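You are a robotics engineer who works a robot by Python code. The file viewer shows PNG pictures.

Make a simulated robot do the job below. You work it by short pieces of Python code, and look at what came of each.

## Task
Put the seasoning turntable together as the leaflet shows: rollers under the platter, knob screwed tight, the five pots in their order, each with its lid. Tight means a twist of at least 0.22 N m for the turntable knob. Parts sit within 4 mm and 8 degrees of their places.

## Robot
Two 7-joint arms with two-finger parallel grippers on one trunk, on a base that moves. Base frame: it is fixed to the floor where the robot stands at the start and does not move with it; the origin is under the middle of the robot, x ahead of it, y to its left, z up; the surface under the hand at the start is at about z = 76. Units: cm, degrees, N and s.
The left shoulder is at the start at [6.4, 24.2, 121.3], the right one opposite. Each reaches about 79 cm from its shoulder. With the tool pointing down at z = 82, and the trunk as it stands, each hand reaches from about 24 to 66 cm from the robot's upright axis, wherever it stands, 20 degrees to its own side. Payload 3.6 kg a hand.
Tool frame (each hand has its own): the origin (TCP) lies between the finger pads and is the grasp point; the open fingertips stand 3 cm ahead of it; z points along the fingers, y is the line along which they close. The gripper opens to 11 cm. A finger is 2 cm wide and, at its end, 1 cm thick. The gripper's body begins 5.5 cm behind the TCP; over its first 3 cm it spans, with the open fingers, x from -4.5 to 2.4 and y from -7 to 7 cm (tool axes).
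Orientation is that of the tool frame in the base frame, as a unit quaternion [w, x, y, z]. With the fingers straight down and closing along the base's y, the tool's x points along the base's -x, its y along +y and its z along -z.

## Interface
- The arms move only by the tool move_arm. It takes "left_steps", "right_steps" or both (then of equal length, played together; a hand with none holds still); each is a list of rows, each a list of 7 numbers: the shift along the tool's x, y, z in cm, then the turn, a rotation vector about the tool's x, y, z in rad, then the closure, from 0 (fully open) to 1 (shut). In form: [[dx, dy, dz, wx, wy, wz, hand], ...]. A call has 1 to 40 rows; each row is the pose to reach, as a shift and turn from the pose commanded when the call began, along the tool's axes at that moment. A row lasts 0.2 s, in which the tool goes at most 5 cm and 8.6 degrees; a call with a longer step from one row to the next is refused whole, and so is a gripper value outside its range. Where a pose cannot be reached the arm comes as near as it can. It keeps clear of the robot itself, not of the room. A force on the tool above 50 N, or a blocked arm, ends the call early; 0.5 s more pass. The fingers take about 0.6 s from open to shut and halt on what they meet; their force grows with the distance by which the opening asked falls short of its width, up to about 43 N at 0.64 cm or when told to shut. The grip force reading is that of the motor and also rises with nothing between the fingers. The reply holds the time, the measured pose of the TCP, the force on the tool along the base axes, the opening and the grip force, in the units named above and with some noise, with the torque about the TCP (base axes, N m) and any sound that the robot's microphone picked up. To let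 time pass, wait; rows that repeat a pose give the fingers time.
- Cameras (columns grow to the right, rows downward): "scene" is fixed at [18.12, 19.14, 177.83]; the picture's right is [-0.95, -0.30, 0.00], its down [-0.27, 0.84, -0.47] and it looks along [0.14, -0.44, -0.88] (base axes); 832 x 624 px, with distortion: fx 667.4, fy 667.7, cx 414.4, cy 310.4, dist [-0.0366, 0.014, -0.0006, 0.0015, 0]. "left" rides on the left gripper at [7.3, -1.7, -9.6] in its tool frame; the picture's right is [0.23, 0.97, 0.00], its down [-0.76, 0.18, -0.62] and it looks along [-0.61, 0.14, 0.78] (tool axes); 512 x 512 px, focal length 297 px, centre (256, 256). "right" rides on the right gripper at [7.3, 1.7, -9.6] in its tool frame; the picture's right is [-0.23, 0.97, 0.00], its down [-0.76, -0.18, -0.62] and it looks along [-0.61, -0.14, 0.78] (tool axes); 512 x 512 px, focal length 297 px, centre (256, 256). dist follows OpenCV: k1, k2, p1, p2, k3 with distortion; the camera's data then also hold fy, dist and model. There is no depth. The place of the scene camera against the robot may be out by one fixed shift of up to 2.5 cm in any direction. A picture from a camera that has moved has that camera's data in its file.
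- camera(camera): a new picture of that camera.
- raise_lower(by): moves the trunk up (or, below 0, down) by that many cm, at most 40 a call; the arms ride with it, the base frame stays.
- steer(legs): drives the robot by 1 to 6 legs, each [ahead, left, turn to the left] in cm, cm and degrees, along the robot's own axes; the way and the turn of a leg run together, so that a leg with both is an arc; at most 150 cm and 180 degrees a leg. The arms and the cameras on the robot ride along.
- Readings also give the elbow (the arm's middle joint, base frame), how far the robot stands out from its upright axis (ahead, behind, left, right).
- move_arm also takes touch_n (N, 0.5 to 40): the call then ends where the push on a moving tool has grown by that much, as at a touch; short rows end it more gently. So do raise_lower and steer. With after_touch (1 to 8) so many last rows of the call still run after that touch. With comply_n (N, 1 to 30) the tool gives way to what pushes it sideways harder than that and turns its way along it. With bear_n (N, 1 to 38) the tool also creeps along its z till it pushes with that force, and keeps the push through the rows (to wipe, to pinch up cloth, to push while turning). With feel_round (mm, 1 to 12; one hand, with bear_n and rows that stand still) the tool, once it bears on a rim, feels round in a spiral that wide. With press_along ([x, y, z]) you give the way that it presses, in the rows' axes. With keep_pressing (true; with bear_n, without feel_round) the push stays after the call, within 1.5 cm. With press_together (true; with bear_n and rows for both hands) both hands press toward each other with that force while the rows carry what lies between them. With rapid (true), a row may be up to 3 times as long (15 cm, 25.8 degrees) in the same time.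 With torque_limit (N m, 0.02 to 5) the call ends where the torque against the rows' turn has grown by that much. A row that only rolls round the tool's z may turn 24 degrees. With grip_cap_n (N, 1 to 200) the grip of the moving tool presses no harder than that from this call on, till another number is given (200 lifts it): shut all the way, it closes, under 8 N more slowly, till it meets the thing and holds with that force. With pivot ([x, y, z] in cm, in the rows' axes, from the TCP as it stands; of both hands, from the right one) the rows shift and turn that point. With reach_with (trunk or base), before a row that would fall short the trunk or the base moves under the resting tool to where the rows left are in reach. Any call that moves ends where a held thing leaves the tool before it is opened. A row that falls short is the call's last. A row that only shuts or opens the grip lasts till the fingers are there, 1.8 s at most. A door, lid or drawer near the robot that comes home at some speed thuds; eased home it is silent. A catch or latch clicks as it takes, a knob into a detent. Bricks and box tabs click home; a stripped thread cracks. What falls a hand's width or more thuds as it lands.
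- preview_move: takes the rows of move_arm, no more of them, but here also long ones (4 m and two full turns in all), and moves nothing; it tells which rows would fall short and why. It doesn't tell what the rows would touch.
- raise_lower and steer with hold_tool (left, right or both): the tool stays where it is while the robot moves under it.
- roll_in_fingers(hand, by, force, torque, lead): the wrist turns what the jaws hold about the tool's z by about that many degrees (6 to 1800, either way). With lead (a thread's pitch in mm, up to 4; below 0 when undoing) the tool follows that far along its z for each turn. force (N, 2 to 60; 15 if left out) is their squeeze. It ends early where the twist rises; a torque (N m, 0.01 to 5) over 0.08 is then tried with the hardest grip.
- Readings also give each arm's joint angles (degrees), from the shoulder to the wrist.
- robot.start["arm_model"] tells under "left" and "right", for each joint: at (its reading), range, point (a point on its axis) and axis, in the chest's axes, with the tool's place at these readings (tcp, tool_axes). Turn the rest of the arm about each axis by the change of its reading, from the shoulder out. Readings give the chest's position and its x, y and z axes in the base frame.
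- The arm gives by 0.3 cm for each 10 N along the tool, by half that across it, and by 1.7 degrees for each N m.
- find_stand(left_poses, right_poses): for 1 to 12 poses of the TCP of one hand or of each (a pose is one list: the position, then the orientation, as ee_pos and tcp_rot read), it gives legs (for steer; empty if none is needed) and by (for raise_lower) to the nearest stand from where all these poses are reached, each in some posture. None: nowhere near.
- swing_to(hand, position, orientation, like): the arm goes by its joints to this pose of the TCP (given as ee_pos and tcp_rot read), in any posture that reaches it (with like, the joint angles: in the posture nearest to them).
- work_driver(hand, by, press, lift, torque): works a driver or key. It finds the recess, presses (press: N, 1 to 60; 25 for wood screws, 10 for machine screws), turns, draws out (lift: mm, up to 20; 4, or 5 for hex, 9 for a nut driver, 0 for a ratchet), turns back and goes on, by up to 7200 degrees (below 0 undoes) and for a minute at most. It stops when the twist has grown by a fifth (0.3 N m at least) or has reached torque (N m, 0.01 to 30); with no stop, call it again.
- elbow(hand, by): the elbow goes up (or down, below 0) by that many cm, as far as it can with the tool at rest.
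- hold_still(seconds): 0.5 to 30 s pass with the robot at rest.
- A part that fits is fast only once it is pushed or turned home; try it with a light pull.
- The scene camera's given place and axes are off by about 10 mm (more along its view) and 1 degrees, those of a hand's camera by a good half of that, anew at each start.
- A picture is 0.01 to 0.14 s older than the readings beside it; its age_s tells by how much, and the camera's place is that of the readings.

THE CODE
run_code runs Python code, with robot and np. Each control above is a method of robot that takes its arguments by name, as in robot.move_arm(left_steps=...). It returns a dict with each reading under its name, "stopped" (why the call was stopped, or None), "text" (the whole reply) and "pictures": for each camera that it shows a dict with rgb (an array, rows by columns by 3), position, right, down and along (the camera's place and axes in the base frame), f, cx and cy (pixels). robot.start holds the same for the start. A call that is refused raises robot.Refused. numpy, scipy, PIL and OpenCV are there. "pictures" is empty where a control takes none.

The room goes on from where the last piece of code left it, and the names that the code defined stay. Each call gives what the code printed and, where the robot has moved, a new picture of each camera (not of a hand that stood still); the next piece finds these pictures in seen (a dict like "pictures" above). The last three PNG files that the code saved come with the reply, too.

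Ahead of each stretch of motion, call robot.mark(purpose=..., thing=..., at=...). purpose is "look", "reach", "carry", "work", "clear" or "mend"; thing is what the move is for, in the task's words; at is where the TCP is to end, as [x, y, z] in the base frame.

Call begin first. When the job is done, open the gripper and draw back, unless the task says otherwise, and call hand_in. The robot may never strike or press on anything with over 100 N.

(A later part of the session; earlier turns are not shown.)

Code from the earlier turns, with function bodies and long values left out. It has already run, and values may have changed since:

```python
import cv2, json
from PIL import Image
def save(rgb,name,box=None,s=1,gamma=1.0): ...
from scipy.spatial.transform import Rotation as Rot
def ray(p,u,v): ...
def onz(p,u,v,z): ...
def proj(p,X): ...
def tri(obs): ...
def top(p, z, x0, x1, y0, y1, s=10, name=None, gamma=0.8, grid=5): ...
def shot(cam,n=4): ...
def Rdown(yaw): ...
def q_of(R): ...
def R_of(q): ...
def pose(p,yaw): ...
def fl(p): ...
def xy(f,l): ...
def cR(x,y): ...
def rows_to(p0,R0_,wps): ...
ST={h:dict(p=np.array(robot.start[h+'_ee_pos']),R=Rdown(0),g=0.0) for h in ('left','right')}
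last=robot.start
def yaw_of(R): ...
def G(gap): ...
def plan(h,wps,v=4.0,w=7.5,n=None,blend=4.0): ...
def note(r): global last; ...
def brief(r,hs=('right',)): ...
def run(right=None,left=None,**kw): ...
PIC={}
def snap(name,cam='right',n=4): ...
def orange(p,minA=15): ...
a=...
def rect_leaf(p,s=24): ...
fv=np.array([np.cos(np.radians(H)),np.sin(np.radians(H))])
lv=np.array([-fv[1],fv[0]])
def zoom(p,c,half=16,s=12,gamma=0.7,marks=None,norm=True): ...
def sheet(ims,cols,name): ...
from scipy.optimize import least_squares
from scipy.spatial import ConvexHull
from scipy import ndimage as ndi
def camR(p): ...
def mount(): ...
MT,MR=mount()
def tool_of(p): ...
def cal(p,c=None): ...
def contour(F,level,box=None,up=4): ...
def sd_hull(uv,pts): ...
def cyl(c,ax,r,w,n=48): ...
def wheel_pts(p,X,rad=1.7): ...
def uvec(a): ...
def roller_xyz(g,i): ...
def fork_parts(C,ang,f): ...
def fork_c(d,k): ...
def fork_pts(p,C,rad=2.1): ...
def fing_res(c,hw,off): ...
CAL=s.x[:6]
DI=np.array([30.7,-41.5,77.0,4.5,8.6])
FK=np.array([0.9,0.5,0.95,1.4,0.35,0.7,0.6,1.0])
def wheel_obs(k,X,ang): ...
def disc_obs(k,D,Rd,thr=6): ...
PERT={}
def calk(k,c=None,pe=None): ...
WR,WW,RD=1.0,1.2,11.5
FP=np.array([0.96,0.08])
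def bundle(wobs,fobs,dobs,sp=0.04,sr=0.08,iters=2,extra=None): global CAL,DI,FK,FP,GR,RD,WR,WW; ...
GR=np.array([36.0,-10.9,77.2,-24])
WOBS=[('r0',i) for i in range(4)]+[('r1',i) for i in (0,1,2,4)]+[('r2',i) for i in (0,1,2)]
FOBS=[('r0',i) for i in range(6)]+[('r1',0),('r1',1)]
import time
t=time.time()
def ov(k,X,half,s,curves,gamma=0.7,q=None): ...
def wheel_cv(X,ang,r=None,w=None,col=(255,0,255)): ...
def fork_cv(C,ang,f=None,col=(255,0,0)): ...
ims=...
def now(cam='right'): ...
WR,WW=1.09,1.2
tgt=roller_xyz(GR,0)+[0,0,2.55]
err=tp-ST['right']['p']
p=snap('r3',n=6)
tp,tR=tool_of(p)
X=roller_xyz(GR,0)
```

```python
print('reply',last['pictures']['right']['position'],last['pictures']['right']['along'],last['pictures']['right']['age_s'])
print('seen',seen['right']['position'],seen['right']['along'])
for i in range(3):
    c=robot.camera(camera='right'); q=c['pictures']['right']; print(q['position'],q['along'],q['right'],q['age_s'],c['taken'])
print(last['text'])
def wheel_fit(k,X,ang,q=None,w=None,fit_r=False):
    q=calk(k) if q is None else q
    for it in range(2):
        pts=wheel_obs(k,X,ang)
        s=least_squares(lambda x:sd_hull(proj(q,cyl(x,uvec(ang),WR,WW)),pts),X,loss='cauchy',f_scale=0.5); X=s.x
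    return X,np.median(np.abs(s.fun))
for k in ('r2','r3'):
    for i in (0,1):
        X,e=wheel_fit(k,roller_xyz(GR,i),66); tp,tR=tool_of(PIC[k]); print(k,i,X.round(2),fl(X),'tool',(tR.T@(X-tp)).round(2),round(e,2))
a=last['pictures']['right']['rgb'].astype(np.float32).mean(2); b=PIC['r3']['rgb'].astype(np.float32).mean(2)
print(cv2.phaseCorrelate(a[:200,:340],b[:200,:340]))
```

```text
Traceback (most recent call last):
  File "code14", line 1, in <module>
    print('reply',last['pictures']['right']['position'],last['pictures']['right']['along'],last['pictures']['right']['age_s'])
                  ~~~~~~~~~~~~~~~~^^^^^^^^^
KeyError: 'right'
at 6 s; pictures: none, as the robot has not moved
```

```python
print('seen',seen.keys(),[seen[k]['position'] for k in seen],'r3',PIC['r3']['position'])
for i in range(3):
    c=robot.camera(camera='right'); q=c['pictures']['right']; print(q['position'],q['along'],q['right'],q['age_s'],c['taken'])
print(last['text'])
def wheel_fit(k,X,ang,q=None):
    q=calk(k) if q is None else q
    for it in range(2):
        pts=wheel_obs(k,X,ang)
        s=least_squares(lambda x:sd_hull(proj(q,cyl(x,uvec(ang),WR,WW)),pts),X,loss='cauchy',f_scale=0.5); X=s.x
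    return X,np.median(np.abs(s.fun))
for k in ('r2','r3'):
    for i in (0,1):
        X,e=wheel_fit(k,roller_xyz(GR,i),66); tp,tR=tool_of(PIC[k]); print(k,i,X.round(2),X[:2]@fv,X[:2]@lv,'tool',(tR.T@(X-tp)).round(2),round(e,2))
a=q['rgb'].astype(np.float32).mean(2); b=PIC['r3']['rgb'].astype(np.float32).mean(2)
print(cv2.phaseCorrelate(a[:200,:340].copy(),b[:200,:340].copy()))
```

```text
seen dict_keys(['scene', 'right', 'left']) [array([ 18.12,  19.14, 177.83]), array([ 31.35, -16.75,  89.54]), array([ 23.92,  23.37, 127.6 ])] r3 [ 31.35 -16.75  89.54]
[ 31.35 -16.75  89.54] [ 0.3761  0.4958 -0.7828] [-0.7972  0.6037 -0.0007] 0.033 
[ 31.35 -16.75  89.54] [ 0.3761  0.4958 -0.7828] [-0.7972  0.6037 -0.0007] 0.033 
[ 31.35 -16.75  89.54] [ 0.3761  0.4958 -0.7828] [-0.7972  0.6037 -0.0007] 0.033 
time_s: 5.6
left_ee_pos: [31.2, 25.06, 117.99]
left_tcp_rot: [0.0, 0.0, 1.0, 0.001]
left_contact_force: [-0.1, -0.6, 0.5]
left_moment: [0.0, 0.01, 0.02]
left_finger_gap: 11.0
left_grip_force: 0.1
left_joint angles: [133.4, 63.9, -94.5, 133.1, 164.0, -123.5, 114.1]
left_elbow: [19.6, 51.22, 130.98]
right_ee_pos: [35.98, -10.66, 79.96]
right_tcp_rot: [0.0, -0.543, 0.84, 0.0]
right_contact_force: [0.0, -0.2, -0.7]
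right_moment: [-0.02, -0.01, 0.04]
right_finger_gap: 3.81
right_grip_force: 0.0
right_joint angles: [30.5, 23.2, -54.2, 109.8, 80.1, -129.7, 39.9]
right_elbow: [19.75, -34.08, 94.85]
right joints allow a turn about the tool's z of: [150.0, -210.0]
trunk travel left (down, up): [-32.9, 43.4]
robot x, y, heading: [-0.01, 0.07, 0.1]
stands out: [42.0, 27.5, 57.1, 41.4]
chest position: [4.56, 0.14, 121.6]
chest axes: [[0.9924, 0.0, -0.1233], [0.0, 1.0, -0.0001], [0.1233, 0.0001, 0.9924]]
r2 0 [ 35.89 -10.59  77.46] 37.09204286669943 4.925269954824019 tool [-0.57  0.04  7.27] 0.22
r2 1 [ 41.4  -13.1   77.53] 43.145846782143856 4.872962280817257 tool [-0.52 -6.01  7.2 ] 0.17
r3 0 [ 36.05 -10.71  77.02] 37.2916010992283 4.878385892156243 tool [-0.17 -0.12  2.92] 0.13
r3 1 [ 41.71 -13.28  77.09] 43.50482772738976 4.833574454029697 tool [-0.13 -6.33  2.84] 0.16
((0.010510916399596226, -0.02870282119479839), 0.9991473522716099)
at 6 s; pictures: none, as the robot has not moved
```

```python
s=ST['right']
r=run([(s['p'],s['R'],1.0)],grip_cap_n=14)
p=snap('r4',n=4); print(tool_of(p)[0].round(2))
Image.fromarray(zoom(p,(250,215),60,8)).save('a.png')
```

```text
right t 7.3 p [35.9, -10.57, 80.21] cmd [ 35.82 -10.76  80.01] yaw 65.8 zax [-0.003  0.001] F [0.8, -0.4, 0.7] M [-0.01, -0.01, 0.04] gap 2.14 gf 12.0 stop: None
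  | right joints allow a turn about the tool's z of: [150.0, -210.0]
[ 35.92 -10.66  80.09]
at 7 s; pictures: scene, right, a.png
```

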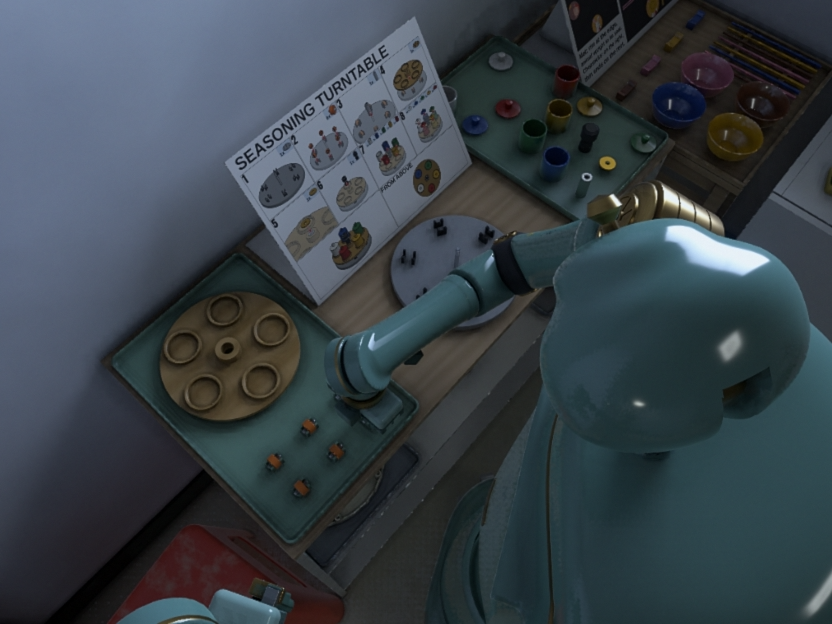

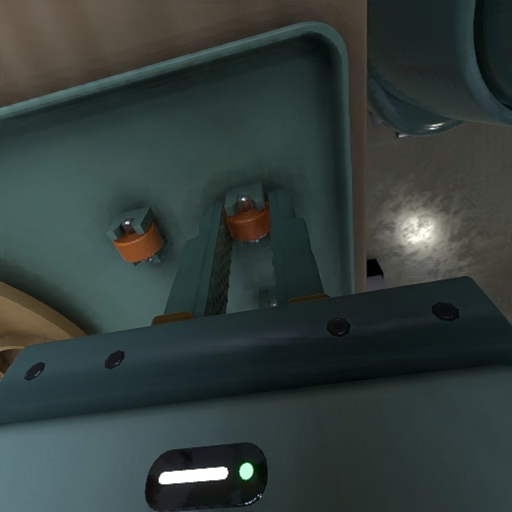

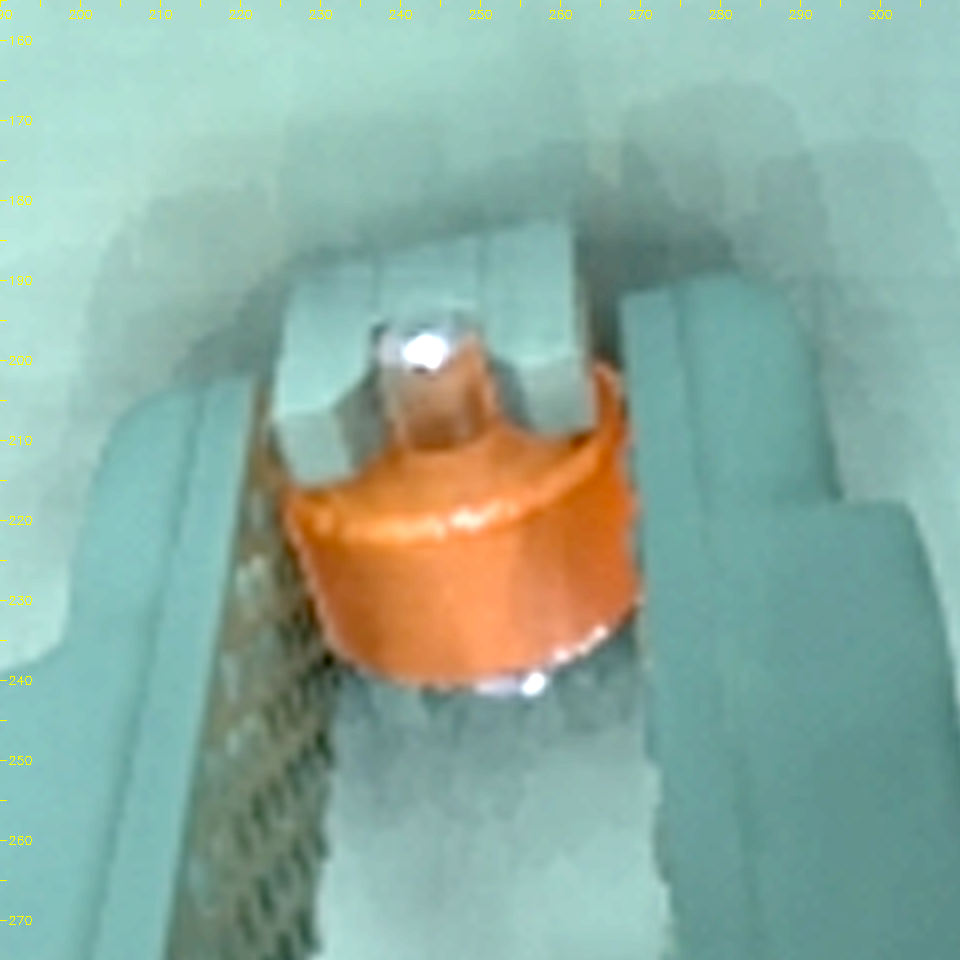

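```python
PIC['r0']['cmd']=np.array([31.15,-35.88,112.48]);PIC['r1']['cmd']=np.array([33,-25,97.]);PIC['r2']['cmd']=np.array([35.7,-11.2,84.5]);PIC['r3']['cmd']=ST['right']['p'].copy();PIC['r4']['cmd']=ST['right']['p'].copy()
_snap=snap
def snap(name,cam='right',n=4):
    p=_snap(name,cam,n)
    if cam!='scene': p['cmd']=ST[cam]['p'].copy(); p['cmdR']=ST[cam]['R'].copy()
    return p
def lift_rows(h,dz=(0.4,1.2,2.4)):
    s=ST[h]; return [(s['p']+[0,0,d],s['R'],s['g']) for d in dz]
def chain(h,first,wps,**kw):
    keep=dict(ST[h]); ST[h].update(p=np.array(first[-1][0]),R=first[-1][1],g=first[-1][2])
    t=plan(h,wps,**kw); ST[h].update(keep); return first+t
C=fork_c(DI,4); print(C)
robot.mark(purpose='carry',thing='roller 1',at=[C[0],C[1],81.0])
p0=ST['right']['p']
r=run(chain('right',lift_rows('right'),[(p0+[0,-1,7],None,None),([30,-34,89],None,None),([C[0],C[1]+0.5,88.5],65.9,None)]))
p=snap('r5',n=6); print(tool_of(p)[0].round(2))
save(p['rgb'],'a.png',(60,40,420,320),3,0.7)
```

```text
[ 26.88673016 -48.80750864  77.2250567 ]
right t 10.6 p [27.01, -48.29, 88.75] cmd [ 26.89 -48.31  88.5 ] yaw 65.9 zax [-0.003  0.001] F [0.2, -1.2, -0.3] M [-0.01, -0.02, -0.02] gap 2.14 gf 12.6 stop: None
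  | right joints allow a turn about the tool's z of: [190.0, -160.0]
[ 27.   -48.19  88.73]
at 11 s; pictures: scene, right, a.png
```

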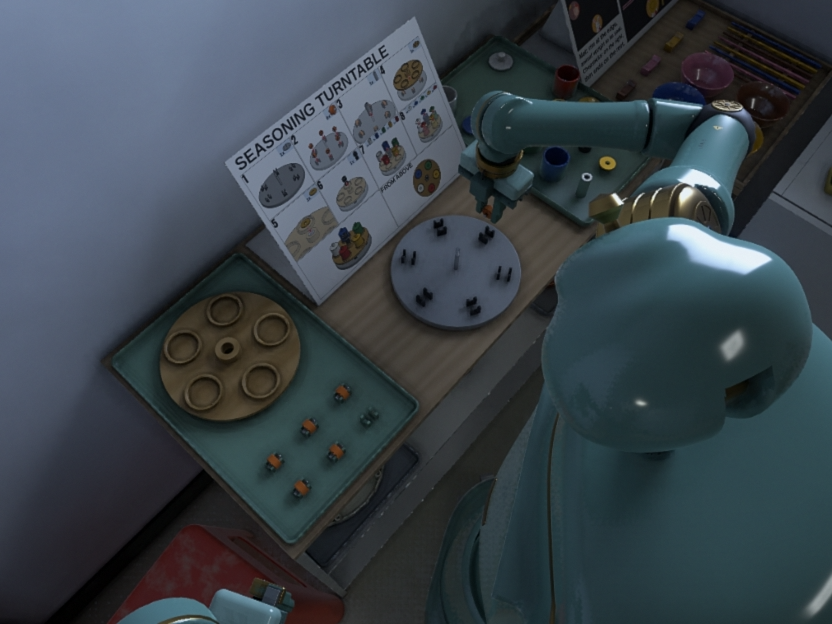

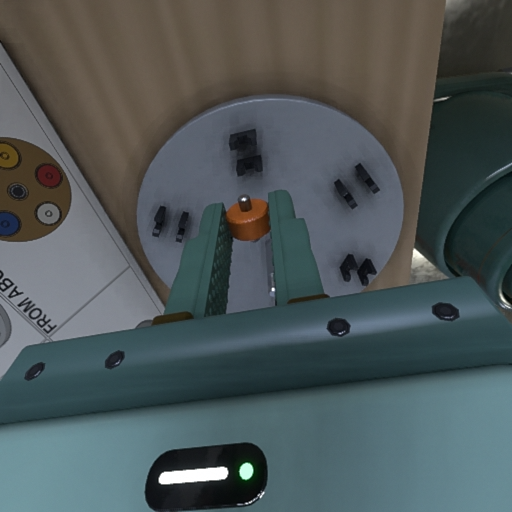

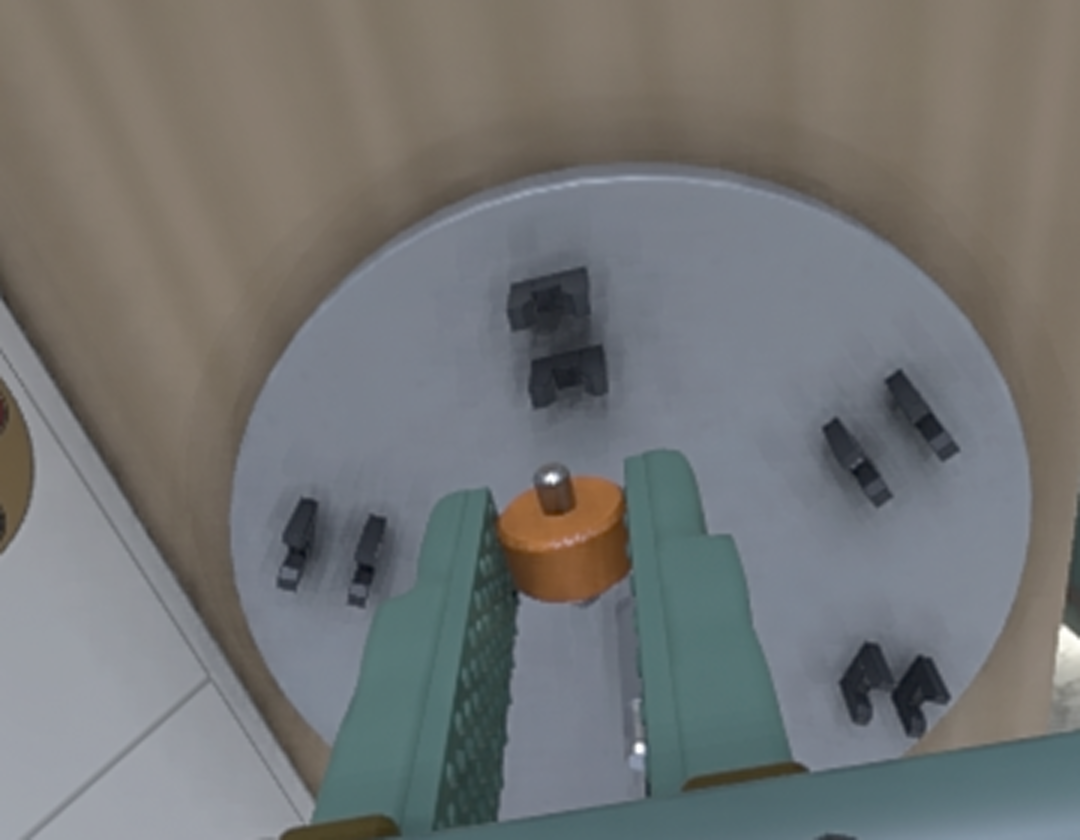

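```python
def fork_V(C,ang,f):
    a,t,c,h,s,b,s2,hc=f; e=uvec(ang); n=uvec(ang+90)
    prof=np.array([(-a,0),(a,0),(a,h),(s2,h),(s,hc),(s,b),(-s,b),(-s,hc),(-s2,h),(-a,h)])
    B=prof[:,:1]*n+prof[:,1:]*np.array([0,0,1.])
    return np.concatenate([C+e*(sg*c+k*t/2)+B for sg in (-1,1) for k in (-1,1)])
FE=np.array([(o+i,o+(i+1)%10) for o in (0,10,20,30) for i in range(10)]+[(o+i,o+10+i) for o in (0,20) for i in range(10)])
def occ_mask(p,extra=0.0):
    """fingers + gripper body (+ held wheel) in the picture"""
    tp,tR=tool_of(p); q=cal(p); m=np.zeros((512,512),np.uint8)
    cv2.fillPoly(m,[np.array([(0,338),(512,266),(512,512),(0,512)])],1)
    g=p['gap']/2
    for sy in (-1,1):
        for (z0,z1,t) in ((3.15,0.5,1.3),(1.3,-6,2.1)):
            B=np.array([(x,sy*(g+y),z) for x in (-1.15,1.15) for y in (-0.08,t) for z in (z0,z1)])
            cv2.fillConvexPoly(m,cv2.convexHull(proj(q,B@tR.T+tp).round().astype(np.int32)),1)
    im=p['rgb'].astype(float); m|=cv2.dilate(((im[...,0]-im[...,2])>0.55*im[...,0]+8).astype(np.uint8),np.ones((5,5),np.uint8))
    return m
def fork_edges(k,C,ang,f=None,rng=2.5,q=None,step=1.6):
    f=FK if f is None else f; p=PIC[k]; q=calk(k) if q is None else q
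    if (C-q['position'])@q['along']<4: return None
    uv=proj(q,fork_V(C,ang,f))
    if uv.min()<-30 or uv.max()>540: return None
    if 'I' not in p: p['I']=np.log(ndi.gaussian_filter(p['rgb'].astype(float).mean(2),0.5)+25); p['occ']=occ_mask(p)
    parts=[proj(q,pp) for pp in fork_parts(C,ang,f)]; eqs=[ConvexHull(pp).equations for pp in parts]
    def sd(pts): return np.min([(pts@e[:,:2].T+e[:,2]).max(1) for e in eqs],0)
    out=[]
    for a,b in FE:
        L=np.linalg.norm(uv[b]-uv[a])
        if L<3: continue
        t=(uv[b]-uv[a])/L; n=np.array([t[1],-t[0]]); m=max(1,int((L-2)/step))
        for s_ in 1+(np.arange(m)+0.5)*(L-2)/m:
            c=uv[a]+t*s_; d=sd(np.array([c+0.3*n,c-0.3*n,c+2.2*n,c-2.2*n]))
            if d[0]>0.15 and d[1]<0 and d[2]>1.2: nn=n
            elif d[1]>0.15 and d[0]<0 and d[3]>1.2: nn=-n
            else: continue
            if not(4<c[0]<507 and 4<c[1]<507) or p['occ'][int(c[1]),int(c[0])]: continue
            s=np.arange(-rng-0.5,rng+0.51,0.25); pr=ndi.map_coordinates(p['I'],[c[1]+s*nn[1],c[0]+s*nn[0]],order=1); g=np.gradient(pr)*4; i=2+g[2:-2].argmax()
            if i in (2,len(s)-3) or g[i]<0.05: continue
            lo,hi=max(i-4,0),i+5; w=np.clip(g[lo:hi]-0.6*g[i],0,None); pt=c+nn*(w@s[lo:hi]/w.sum())
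            out.append((a,b,pt[0],pt[1],np.sign(nn@n)))
    return np.array(out) if len(out)>5 else None
def fork_res(q,C,ang,f,E):
    uv=proj(q,fork_V(C,ang,f)); A=uv[E[:,0].astype(int)];B=uv[E[:,1].astype(int)]; t=B-A; t/=np.linalg.norm(t,axis=1)[:,None]
    d=E[:,2:4]-A; return (d[:,0]*t[:,1]-d[:,1]*t[:,0])*E[:,4]
def rob(e,s=0.4,w=0.5): e=e/s; return np.sign(e)*np.sqrt(np.log1p(e*e))*w
def pose_prior(k):
    """mean of reading and camera-given place, as a shift in camera axes"""
    p=PIC[k]; tp,tR=tool_of(p); return camR(p).T@((p['tp']-tp)/2)
def bundle(wobs,fobs,dobs,sp=0.08,sr=0.1,iters=3,rng=2.5,verbose=True):
    global CAL,GR,DI,FK,WR,RD,FP
    keys=sorted(set([k for k,_ in wobs]+[k for k,_ in fobs]+list(dobs))); pp=np.array([np.r_[pose_prior(k),0,0,0] for k in keys])
    for it in range(iters):
        W=[(k,i,wheel_obs(k,roller_xyz(GR,i),GR[3]+90)) for k,i in wobs]; W=[(k,i,x[::2]) for k,i,x in W if len(x)>8]
        Fo=[(k,i,fork_edges(k,fork_c(DI,i),DI[3]+60*i,rng=rng if it<iters-1 else 1.75)) for k,i in fobs]; Fo=[x for x in Fo if x[2] is not None]
        Do=[(k,disc_obs(k,DI,RD)) for k in dobs]; FK0=FK.copy()
        def res(x,parts=False):
            c,g,d,f,wr,rd,fp=x[:6],x[6:10],x[10:15],x[15:23],x[23],x[24],x[25:27]; pe=x[27:].reshape(-1,6)
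            Q={k:calk(k,c,pe[j]) for j,k in enumerate(keys)}; out=[];lab=[]
            for k,i,pts in W: out.append(sd_hull(proj(Q[k],cyl(roller_xyz(g,i),uvec(g[3]+90),wr,WW,32)),pts)); lab.append((k,'w',i))
            for k,i,E in Fo: out.append(fork_res(Q[k],fork_c(d,i),d[3]+60*i,f,E)); lab.append((k,'f',i))
            for k,pts in Do:
                if len(pts)>1:
                    X=onz(Q[k],pts[:,0],pts[:,1],d[2]-0.05); dist=np.linalg.norm(X-Q[k]['position'],axis=1)
                    out.append((np.hypot(*(X[:,:2]-d[:2]).T)-rd)*297/dist); lab.append((k,'d',0))
            if parts: return lab,out
            return np.r_[rob(np.concatenate(out)),fing_res(c,*fp)/0.5,c[:3]/0.6,c[3:]/0.6,(fp[0]-1)/0.05,(f-FK0)/0.2,((pe-pp)/[sp,sp,sp,sr,sr,sr]).ravel()]
        x0=np.r_[CAL,GR,DI,FK,WR,RD,FP,np.concatenate([PERT.get(k,np.zeros(6)) for k in keys])]
        s=least_squares(res,x0,x_scale=0.1,max_nfev=12); x=s.x
        CAL,GR,DI,FK,WR,RD,FP=x[:6],x[6:10],x[10:15],x[15:23],x[23],x[24],x[25:27]
        for j,k in enumerate(keys): PERT[k]=x[27+6*j:33+6*j]
    sd=np.sqrt(np.diag(np.linalg.pinv(s.jac.T@s.jac)))
    print('CAL',CAL.round(3),sd[:6].round(2));print('GR',GR.round(2),sd[6:10].round(2));print('DI',DI.round(2),sd[10:15].round(2));print('FK',FK.round(2),'wheel',round(WR,3),'RD',round(RD,2),FP.round(2))
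    if verbose:
        for k in keys: print(k,PERT[k].round(2),'true-cmd',(true_tool(k)[0]-PIC[k]['cmd']).round(2))
        print([(l,len(o),round(float(np.median(np.abs(o))),2)) for l,o in zip(*res(x,True))])
def true_tool(k,q=None):
    q=calk(k) if q is None else q; Rc=np.stack([q['right'],q['down'],q['along']],1); Rn=Rc@Rot.from_rotvec(np.radians(CAL[3:])).as_matrix().T
    R=Rn@MR.T; return q['position']-Rn@CAL[:3]-R@MT,R
FK=np.array([0.88,0.48,0.93,1.7,0.33,0.9,0.55,1.35])
WOBS+=[('r3',0),('r3',1),('r4',1)]; FOBS+=[('r5',i) for i in (2,3,4,5)]
t=time.time(); bundle(WOBS,FOBS,['r0','r1','r5'],iters=4,rng=3.5); print(time.time()-t)
sheet([ov('r5',fork_c(DI,i)+[0,0,1],30,8,fork_cv(fork_c(DI,i),DI[3]+60*i)) for i in (2,3,4,5)],2,'a.png')
```

```text
CAL [ 0.21   0.183 -0.689  0.098  0.429  0.214] [0.03 0.03 0.08 0.12 0.1  0.08]
GR [ 35.91 -10.76  77.62 -24.14] [0.05 0.05 0.09 0.13]
DI [ 30.33 -41.11  77.43   5.77   8.52] [0.06 0.05 0.13 0.11 0.03]
FK [0.87 0.46 0.92 1.9  0.37 0.99 0.57 1.58] wheel 1.07 RD 11.48 [0.96 0.08]
r0 [ 0.02 -0.01 -0.06 -0.01  0.08  0.  ] true-cmd [0.01 0.06 0.02]
r1 [-0.01 -0.06 -0.04  0.04 -0.07 -0.03] true-cmd [ 0.08 -0.09 -0.11]
r2 [-0.12 -0.04  0.04  0.01 -0.03  0.  ] true-cmd [ 0.1  -0.01  0.18]
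r3 [ 0.08  0.21  0.04 -0.05  0.04  0.02] true-cmd [0.11 0.16 0.02]
r4 [ 0.    0.04 -0.04  0.01 -0.01  0.  ] true-cmd [0.1  0.11 0.13]
r5 [-0.01 -0.05  0.01 -0.   -0.01 -0.04] true-cmd [0.1  0.09 0.19]
[(('r0', 'w', 0), 23, 0.12), (('r0', 'w', 1), 20, 0.19), (('r0', 'w', 2), 23, 0.14), (('r0', 'w', 3), 19, 0.15), (('r1', 'w', 0), 21, 0.17), (('r1', 'w', 1), 24, 0.17), (('r1', 'w', 2), 24, 0.13), (('r1', 'w', 4), 22, 0.32), (('r2', 'w', 0), 43, 0.16), (('r2', 'w', 1), 44, 0.23), (('r2', 'w', 2), 36, 0.19), (('r3', 'w', 0), 46, 0.14), (('r3', 'w', 1), 47, 0.21), (('r4', 'w', 1), 49, 0.09), (('r0', 'f', 0), 19, 0.15), (('r0', 'f', 1), 24, 0.23), (('r0', 'f', 2), 30, 0.2), (('r0', 'f', 3), 24, 0.18), (('r0', 'f', 4), 26, 0.13), (('r0', 'f', 5), 24, 0.3), (('r1', 'f', 0), 64, 0.09), (('r1', 'f', 1), 45, 0.15), (('r5', 'f', 2), 48, 0.11), (('r5', 'f', 3), 84, 0.19), (('r5', 'f', 4), 71, 0.2), (('r5', 'f', 5), 46, 0.14), (('r0', 'd', 0), 72, 0.12), (('r1', 'd', 0), 25, 0.15), (('r5', 'd', 0), 36, 0.18)]
34.397146224975586
at 11 s; pictures: a.png
```

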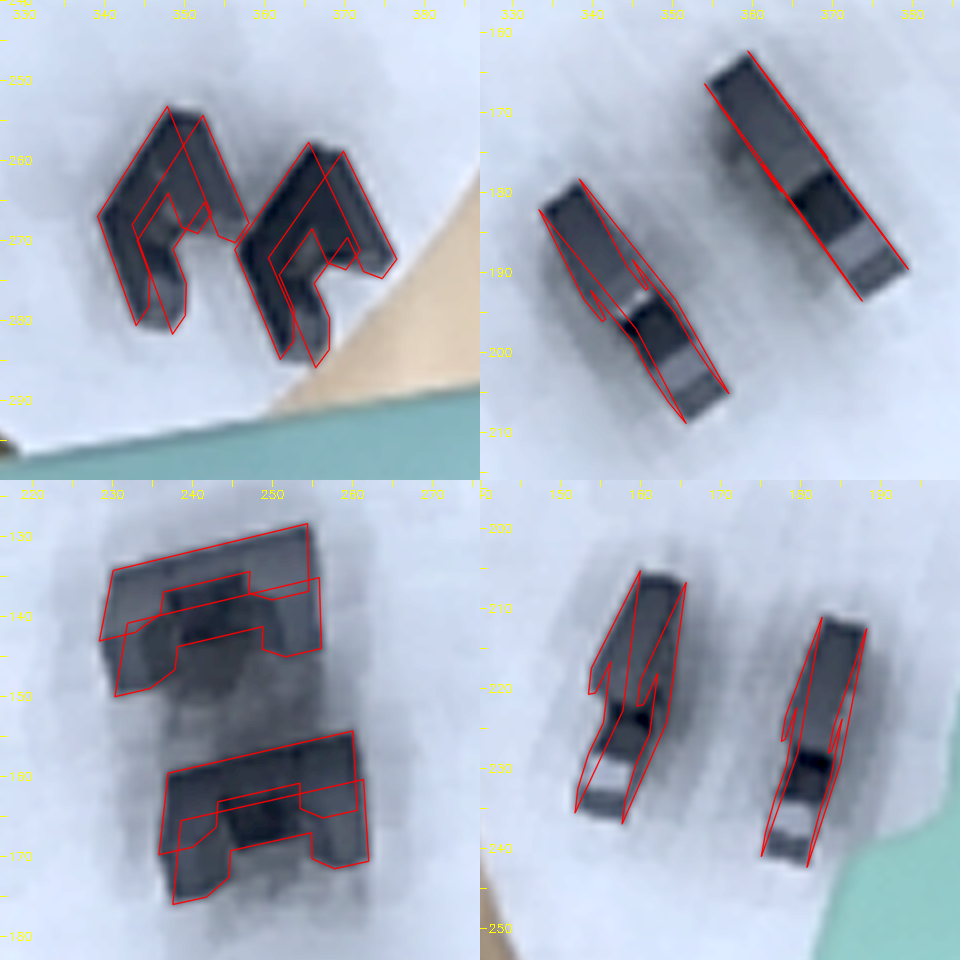

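```python
def toolcam():
    """calibrated right camera in the tool frame"""
    Rc=MR@Rot.from_rotvec(np.radians(CAL[3:])).as_matrix()
    return dict(position=MT+MR@CAL[:3],right=Rc[:,0],down=Rc[:,1],along=Rc[:,2],f=296.9,cx=256.,cy=256.)
def held_fit(k,z,show=False):
    p=PIC[k]; q=toolcam(); im=p['rgb'].astype(float); F=im[...,0]-0.5*(im[...,1]+im[...,2]); X=np.array([0,0,z]); c=proj(q,X)[0]
    m=np.hypot(*(np.mgrid[:512,:512][::-1]-c[:,None,None]))<34
    lev=0.42*np.median(F[m&(F>25)])-2
    pts=contour(F,lev); pts=pts[np.hypot(*(pts-c).T)<34]; pts=pts[sd_hull(pts,pts)>-0.7]
    f=lambda x:sd_hull(proj(q,cyl(np.array([x[0],x[1],z]),[1,x[2],x[3]],WR,x[4])),pts)
    s=least_squares(lambda x:np.r_[rob(f(x)),x[2]/0.02,x[3]/0.04,(x[4]-1.15)/0.1],[0,0,0,0,1.2]); x=s.x
    if show:
        P_=cyl(np.array([x[0],x[1],z]),[1,x[2],x[3]],WR,x[4]); return x,ov(k,X,34,8,[(P_[:48],(255,0,255)),(P_[48:],(255,0,255))],q=q)
    return x
def pose_fit(k,forks,sp=0.1,sr=0.1):
    pe=np.r_[pose_prior(k),0,0,0]; p0=pe.copy()
    for rng in (4,2.5,1.75):
        q=calk(k,pe=pe); Fo=[(i,fork_edges(k,fork_c(DI,i),DI[3]+60*i,rng=rng,q=q)) for i in forks]; Fo=[x for x in Fo if x[1] is not None]
        f=lambda x:np.concatenate([fork_res(calk(k,pe=x),fork_c(DI,i),DI[3]+60*i,FK,E) for i,E in Fo])
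        pe=least_squares(lambda x:np.r_[rob(f(x),0.4 if rng<3 else 1.5),(x-p0)/[sp,sp,sp,sr,sr,sr]],pe).x
    PERT[k]=pe; tp,tR=true_tool(k)
    print(k,'forks',[(i,len(E)) for i,E in Fo],'res %.2f'%np.median(np.abs(f(pe))),'pert',pe.round(2),'true-cmd',(tp-PIC[k]['cmd']).round(2),'yaw %.2f'%yaw_of(tR),'zax',tR[:2,2].round(4))
    return tp,tR
hz=true_tool('r4')[0][2]-GR[2]; hx,im=held_fit('r5',hz,True); print(hz,hx.round(3))
HELD=np.array([hx[0],hx[1],hz])
tp,tR=true_tool('r5'); ERR=tp-ST['right']['p']; yaw=DI[3]+60
C=fork_c(DI,4); tgt=C+[0,0,3.4]-Rdown(yaw)@HELD
r=run(plan('right',[(tgt-ERR,yaw,None)],v=2.5))
p=snap('r6',n=6); tp,tR=pose_fit('r6',(2,3,4,5)); hx=held_fit('r6',hz); print(hx.round(3))
W=tp+tR@[hx[0],hx[1],hz]; print('wheel-fork in tool axes',(Rdown(yaw).T@(W-C)).round(3))
sheet([im,ov('r6',C+[0,0,2],34,8,fork_cv(C,yaw))],2,'a.png')
```

```text
2.5220350523792945 [ 0.017 -0.015 -0.005 -0.033  1.04 ]
right t 11.8 p [26.92, -48.75, 83.24] cmd [ 26.73 -48.95  83.16] yaw 65.9 zax [-0.003  0.001] F [-0.1, -0.1, 0.0] M [-0.01, -0.01, 0.0] gap 2.14 gf 11.6 stop: None
  | right joints allow a turn about the tool's z of: [190.0, -140.0]
r6 forks [(3, 120), (4, 54), (5, 44)] res 0.15 pert [ 0.05 -0.08  0.1   0.02 -0.03 -0.02] true-cmd [ 0.08  0.07 -0.08] yaw 65.84 zax [-0.0033  0.0002]
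[ 0.023 -0.006 -0.017 -0.044  1.068]
wheel-fork in tool axes [ 0.039  0.031 -3.129]
at 12 s; pictures: scene, right, a.png
```

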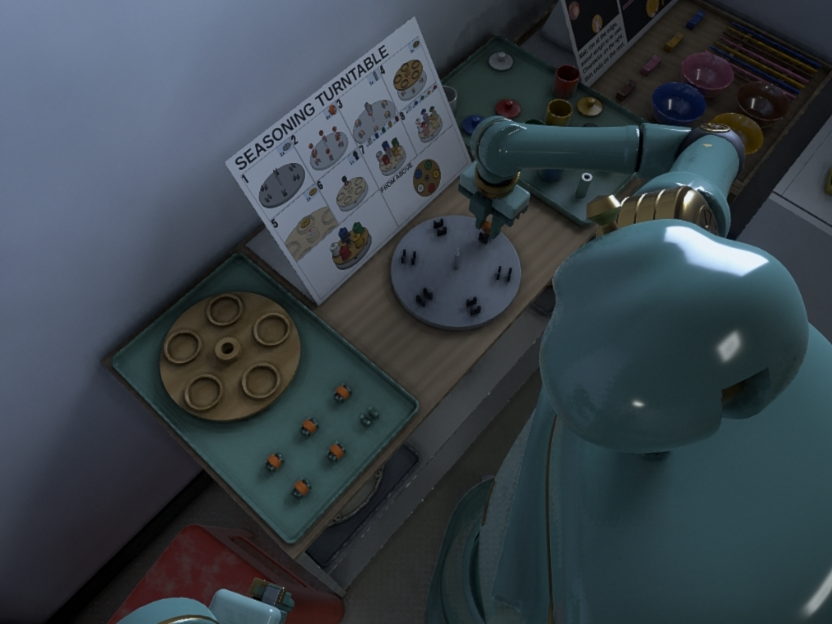

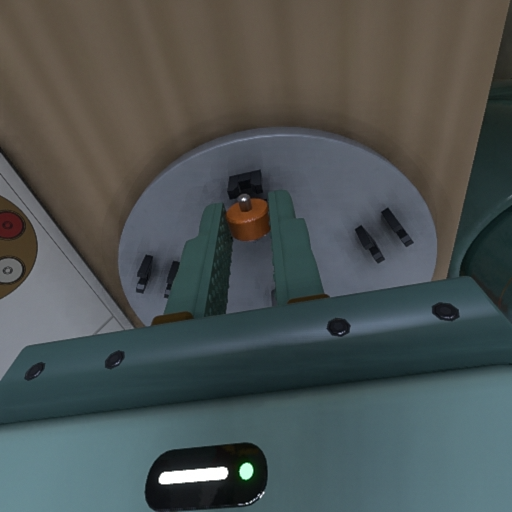

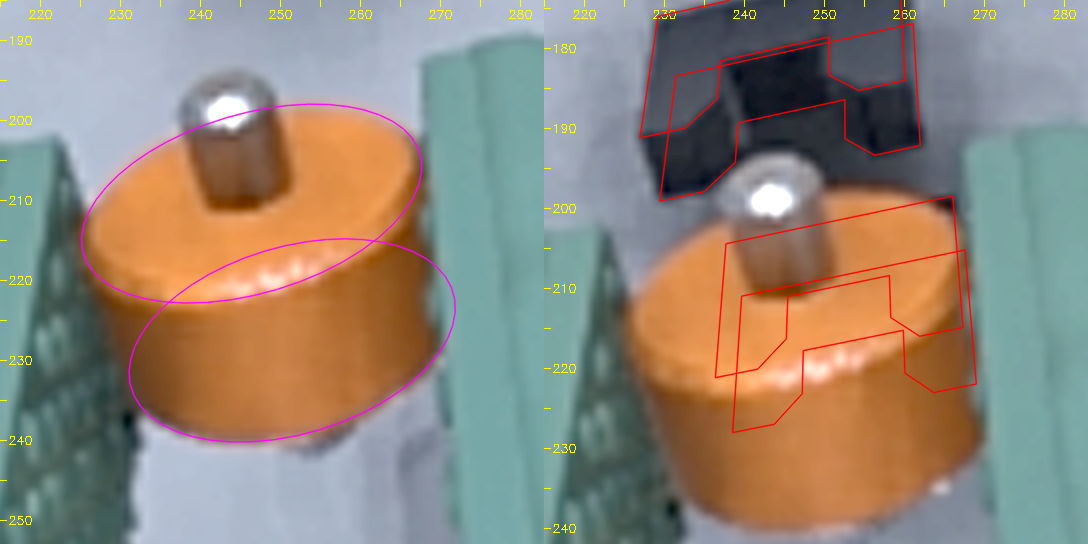

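```python
def seat_rows(d_tool,depth,steps=(0.12,0.32,0.52,0.68,0.82,0.93,1.0)):
    s=ST['right']; lat=s['R']@np.array([d_tool[0],d_tool[1],0])
    return [(s['p']+lat*min(1,0.7+0.3*i)+[0,0,-depth*a],s['R'],s['g']) for i,a in enumerate(steps)]
r=run(seat_rows([-0.039,-0.031],1.85),touch_n=3)
p=snap('r7',n=4); tp,tR=pose_fit('r7',(3,4,5)); W=tp+tR@HELD; print('wheel-fork in tool axes',(Rdown(yaw).T@(W-C)).round(3))
sheet([zoom(PIC['r4'],(248,215),40,7),zoom(p,(248,215),40,7)],2,'a.png')
```

```text
right t 13.5 p [26.85, -48.91, 81.41] cmd [ 26.77 -48.92  81.31] yaw 65.9 zax [-0.003  0.001] F [0.4, 0.3, 0.3] M [0.01, 0.0, 0.0] gap 2.14 gf 12.2 stop: None
  | right joints allow a turn about the tool's z of: [200.0, -140.0]
r7 forks [(3, 134), (4, 44), (5, 48)] res 0.17 pert [ 0.13 -0.16  0.02  0.02 -0.   -0.04] true-cmd [0.02 0.04 0.02] yaw 65.83 zax [-0.0011 -0.001 ]
wheel-fork in tool axes [ 0.044  0.022 -1.373]
at 13 s; pictures: scene, right, a.png
```

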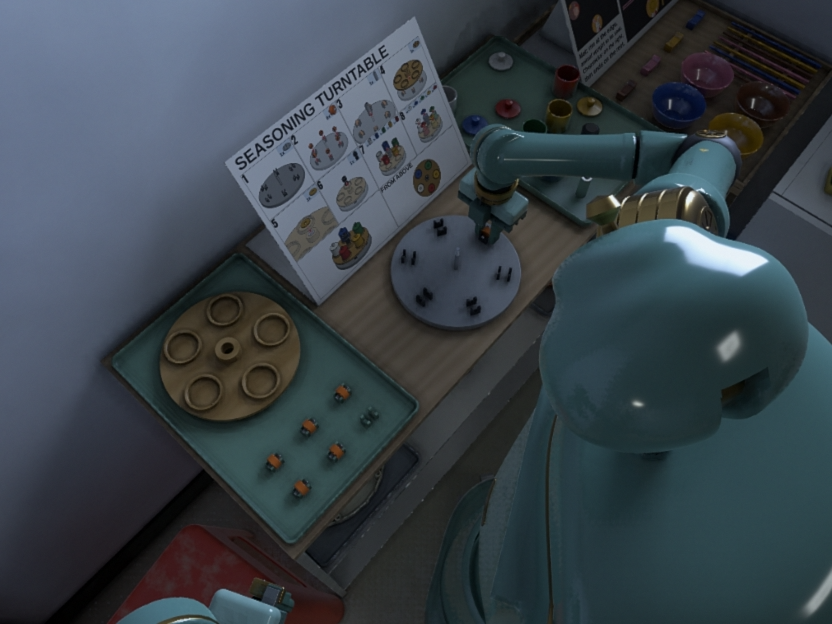

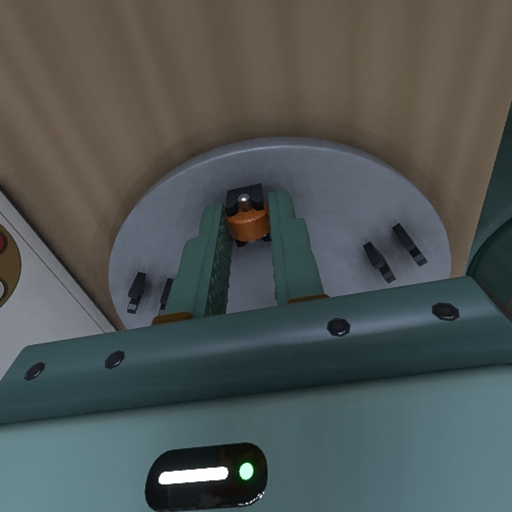

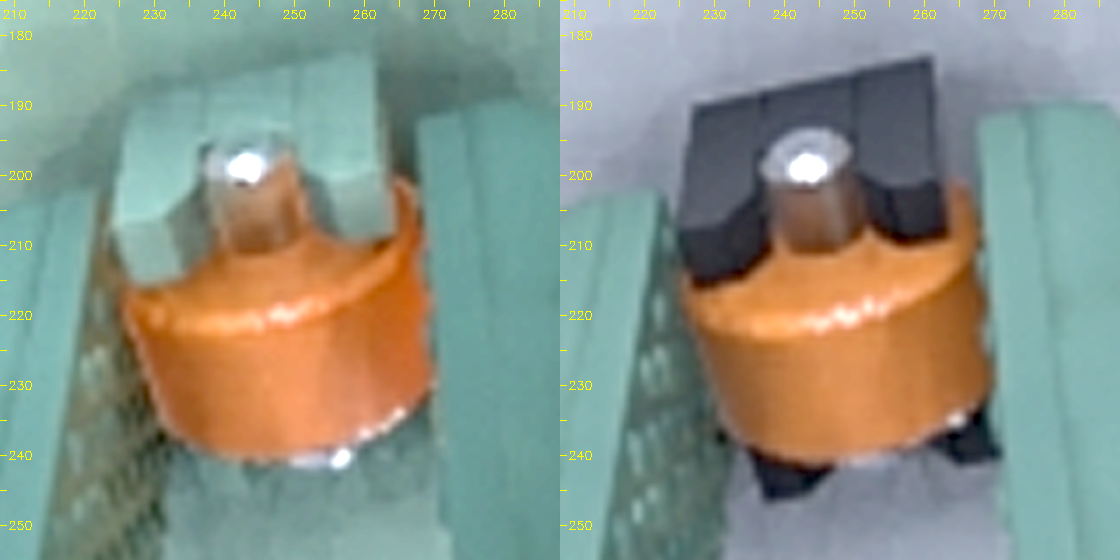

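```python
ERR=np.array([0.09,0.09,0.06])
def release(gap,thing,up=3.0,h='right'):
    s=ST[h]; robot.mark(purpose='clear',thing=thing,at=list(map(float,s['p']+[0,0,up])))
    return run(**{h:[(s['p'],s['R'],G(gap))]+[(s['p']+[0,0,up*a],s['R'],G(gap)) for a in (0.15,0.5,1.0)]})
def reach_roller(i,name,safe=88.5):
    X=roller_xyz(GR,i); g=X+[0,0,2.52]-ERR; p0=ST['right']['p']; yw=GR[3]+90
    robot.mark(purpose='reach',thing=name,at=list(map(float,g)))
    d=g-p0; d[2]=0; d/=np.linalg.norm(d)
    t=plan('right',[(np.r_[p0[:2]+d[:2]*1.0,safe],None,G(3.8)),(np.r_[g[:2]-d[:2]*6,min(safe,87.5)],yw,None),(g+[0,0,4.5],yw,None),(g+[0,0,1.2],yw,None)],blend=3)
    t+=[(g+[0,0,0.4],t[-1][1],t[-1][2]),(g,t[-1][1],t[-1][2])]
    return run(t)
def check_roller(i,k):
    p=snap(k,n=4); X=roller_xyz(GR,i); q=calk(k,pe=np.r_[pose_prior(k),0,0,0]); tp,tR=true_tool(k,q)
    for it in range(3):
        pts=wheel_obs(k,X,GR[3]+90)
        X=least_squares(lambda x:np.r_[rob(sd_hull(proj(q,cyl(x,uvec(GR[3]+90),WR,WW)),pts)),(x[2]-GR[2])/0.07],X).x
    w=tR.T@(X-tp); print('roller',i,'in tool',w.round(3),'true-cmd',(tp-ST['right']['p']).round(2))
    return w,ov(k,X,40,7,wheel_cv(X,GR[3]+90),q=q)
release(3.8,'roller 1'); p=snap('r8',n=3); im1=zoom(p,(252,190),40,7)
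reach_roller(1,'roller 2'); w,im=check_roller(1,'r9')
sheet([im1,im],2,'a.png')
```

```text
right t 14.9 p [26.7, -48.93, 84.33] cmd [ 26.77 -48.92  84.31] yaw 65.9 zax [-0.002 -0.001] F [0.5, 0.5, 0.3] M [-0.01, 0.04, 0.02] gap 3.84 gf 0.1 stop: None
  | right joints allow a turn about the tool's z of: [190.0, -140.0]
right t 18.4 p [41.32, -13.07, 79.92] cmd [ 41.29 -13.31  80.08] yaw 65.9 zax [-0.003  0.001] F [-0.9, 0.1, -0.1] M [-0.02, 0.01, 0.02] gap 3.84 gf 0.1 stop: None
  | right joints allow a turn about the tool's z of: [160.0, -200.0]
roller 1 in tool [ 0.07  -0.026  2.432] true-cmd [ 0.04  0.24 -0.11]
at 18 s; pictures: scene, right, a.png
```

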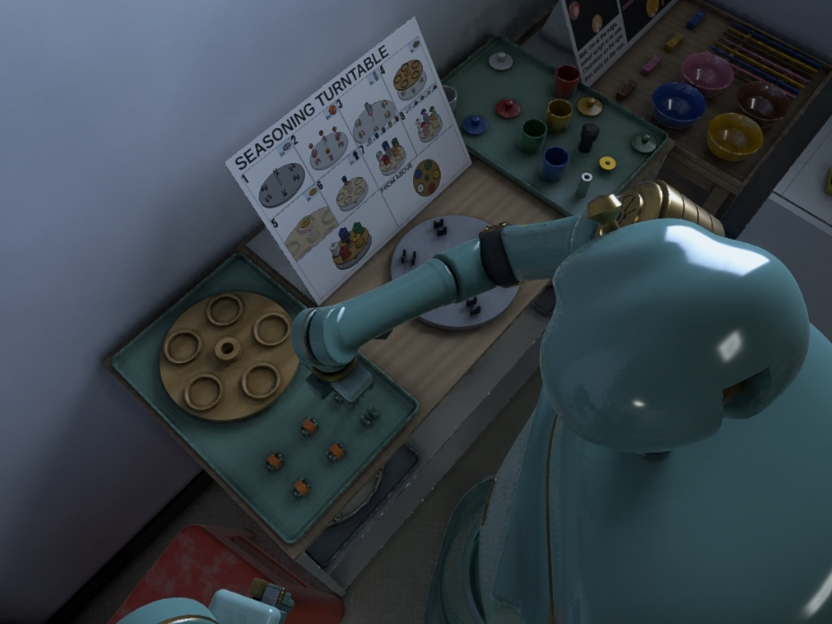

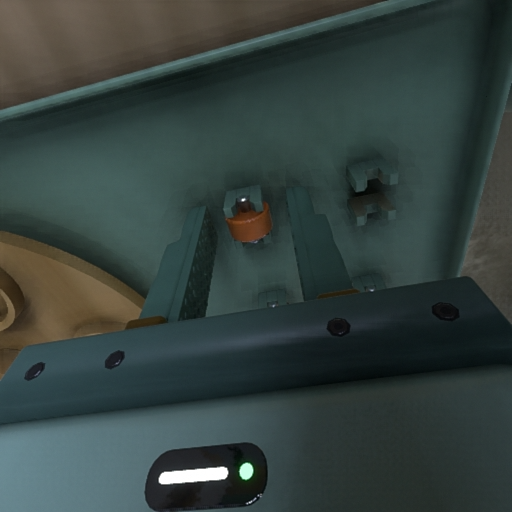

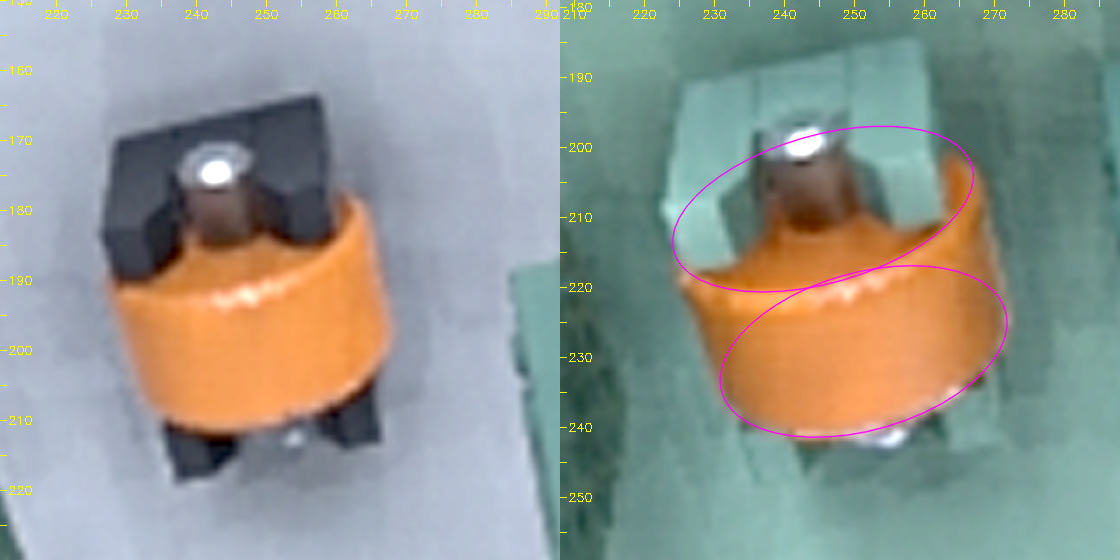

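```python
def grip(shift=None,cap=14,h='right'):
    s=ST[h]; p=s['p'] if shift is None else s['p']+shift
    rows=[(p,s['R'],1.0)] if shift is None else [(p,s['R'],s['g']),(p,s['R'],1.0)]
    return run(**{h:rows},grip_cap_n=cap)
def carry_roller(k,yw,name,hz,safe=88.5):
    C=fork_c(DI,k); g=C+[0,0,3.25+hz]-ERR; p0=ST['right']['p']; d=g-p0; d[2]=0; L=np.linalg.norm(d); d/=L
    robot.mark(purpose='carry',thing=name,at=list(map(float,C+[0,0,1.3+hz])))
    t=chain('right',lift_rows('right'),[(np.r_[p0[:2]+d[:2]*2.0,safe-1.5],None,None),(np.r_[g[:2]-d[:2]*2.5,safe+0.3],yw,None),(g+[0,0,0.6],yw,None)],blend=3)
    t+=[(g,t[-1][1],t[-1][2])]
    return run(t)
def align(k,pic,hz,yw):
    p=snap(pic,n=5); tp,tR=pose_fit(pic,[i for i in range(6)]); hx=held_fit(pic,hz); C=fork_c(DI,k)
    W=tp+tR@[hx[0],hx[1],hz]; d=Rdown(yw).T@(W-C); print('held',hx.round(3),'wheel-fork in tool axes',d.round(3))
    return d,ov(pic,C+[0,0,2.3],40,7,fork_cv(C,DI[3]+60*k))
r=grip(); hz=2.47
if abs(r['right_finger_gap']-2.14)<0.15:
    yw=DI[3]+120; carry_roller(5,yw,'roller 2',hz); d,im=align(5,'r10',hz,yw); sheet([im],1,'a.png')
```

```text
right t 19.9 p [41.37, -13.16, 80.2] cmd [ 41.29 -13.31  80.08] yaw 65.8 zax [0. 0.] F [0.3, -0.4, 1.7] M [0.0, -0.01, 0.02] gap 2.12 gf 11.6 stop: None
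  | right joints allow a turn about the tool's z of: [160.0, -200.0]
right t 23.7 p [35.07, -48.05, 83.13] cmd [ 35.22 -48.11  83.09] yaw 125.7 zax [ 0. -0.] F [-0.4, 0.1, 0.5] M [0.02, 0.0, -0.01] gap 2.12 gf 11.2 stop: None
  | right joints allow a turn about the tool's z of: [250.0, -90.0]
r10 forks [(0, 44), (4, 80), (5, 69)] res 0.14 pert [ 0.04  0.01 -0.03 -0.   -0.01 -0.03] true-cmd [-0.13  0.08 -0.03] yaw 125.68 zax [ 0.0011 -0.0027]
held [ 0.045  0.044  0.002 -0.01   0.954] wheel-fork in tool axes [-0.068  0.23  -3.156]
at 24 s; pictures: scene, right, a.png
```

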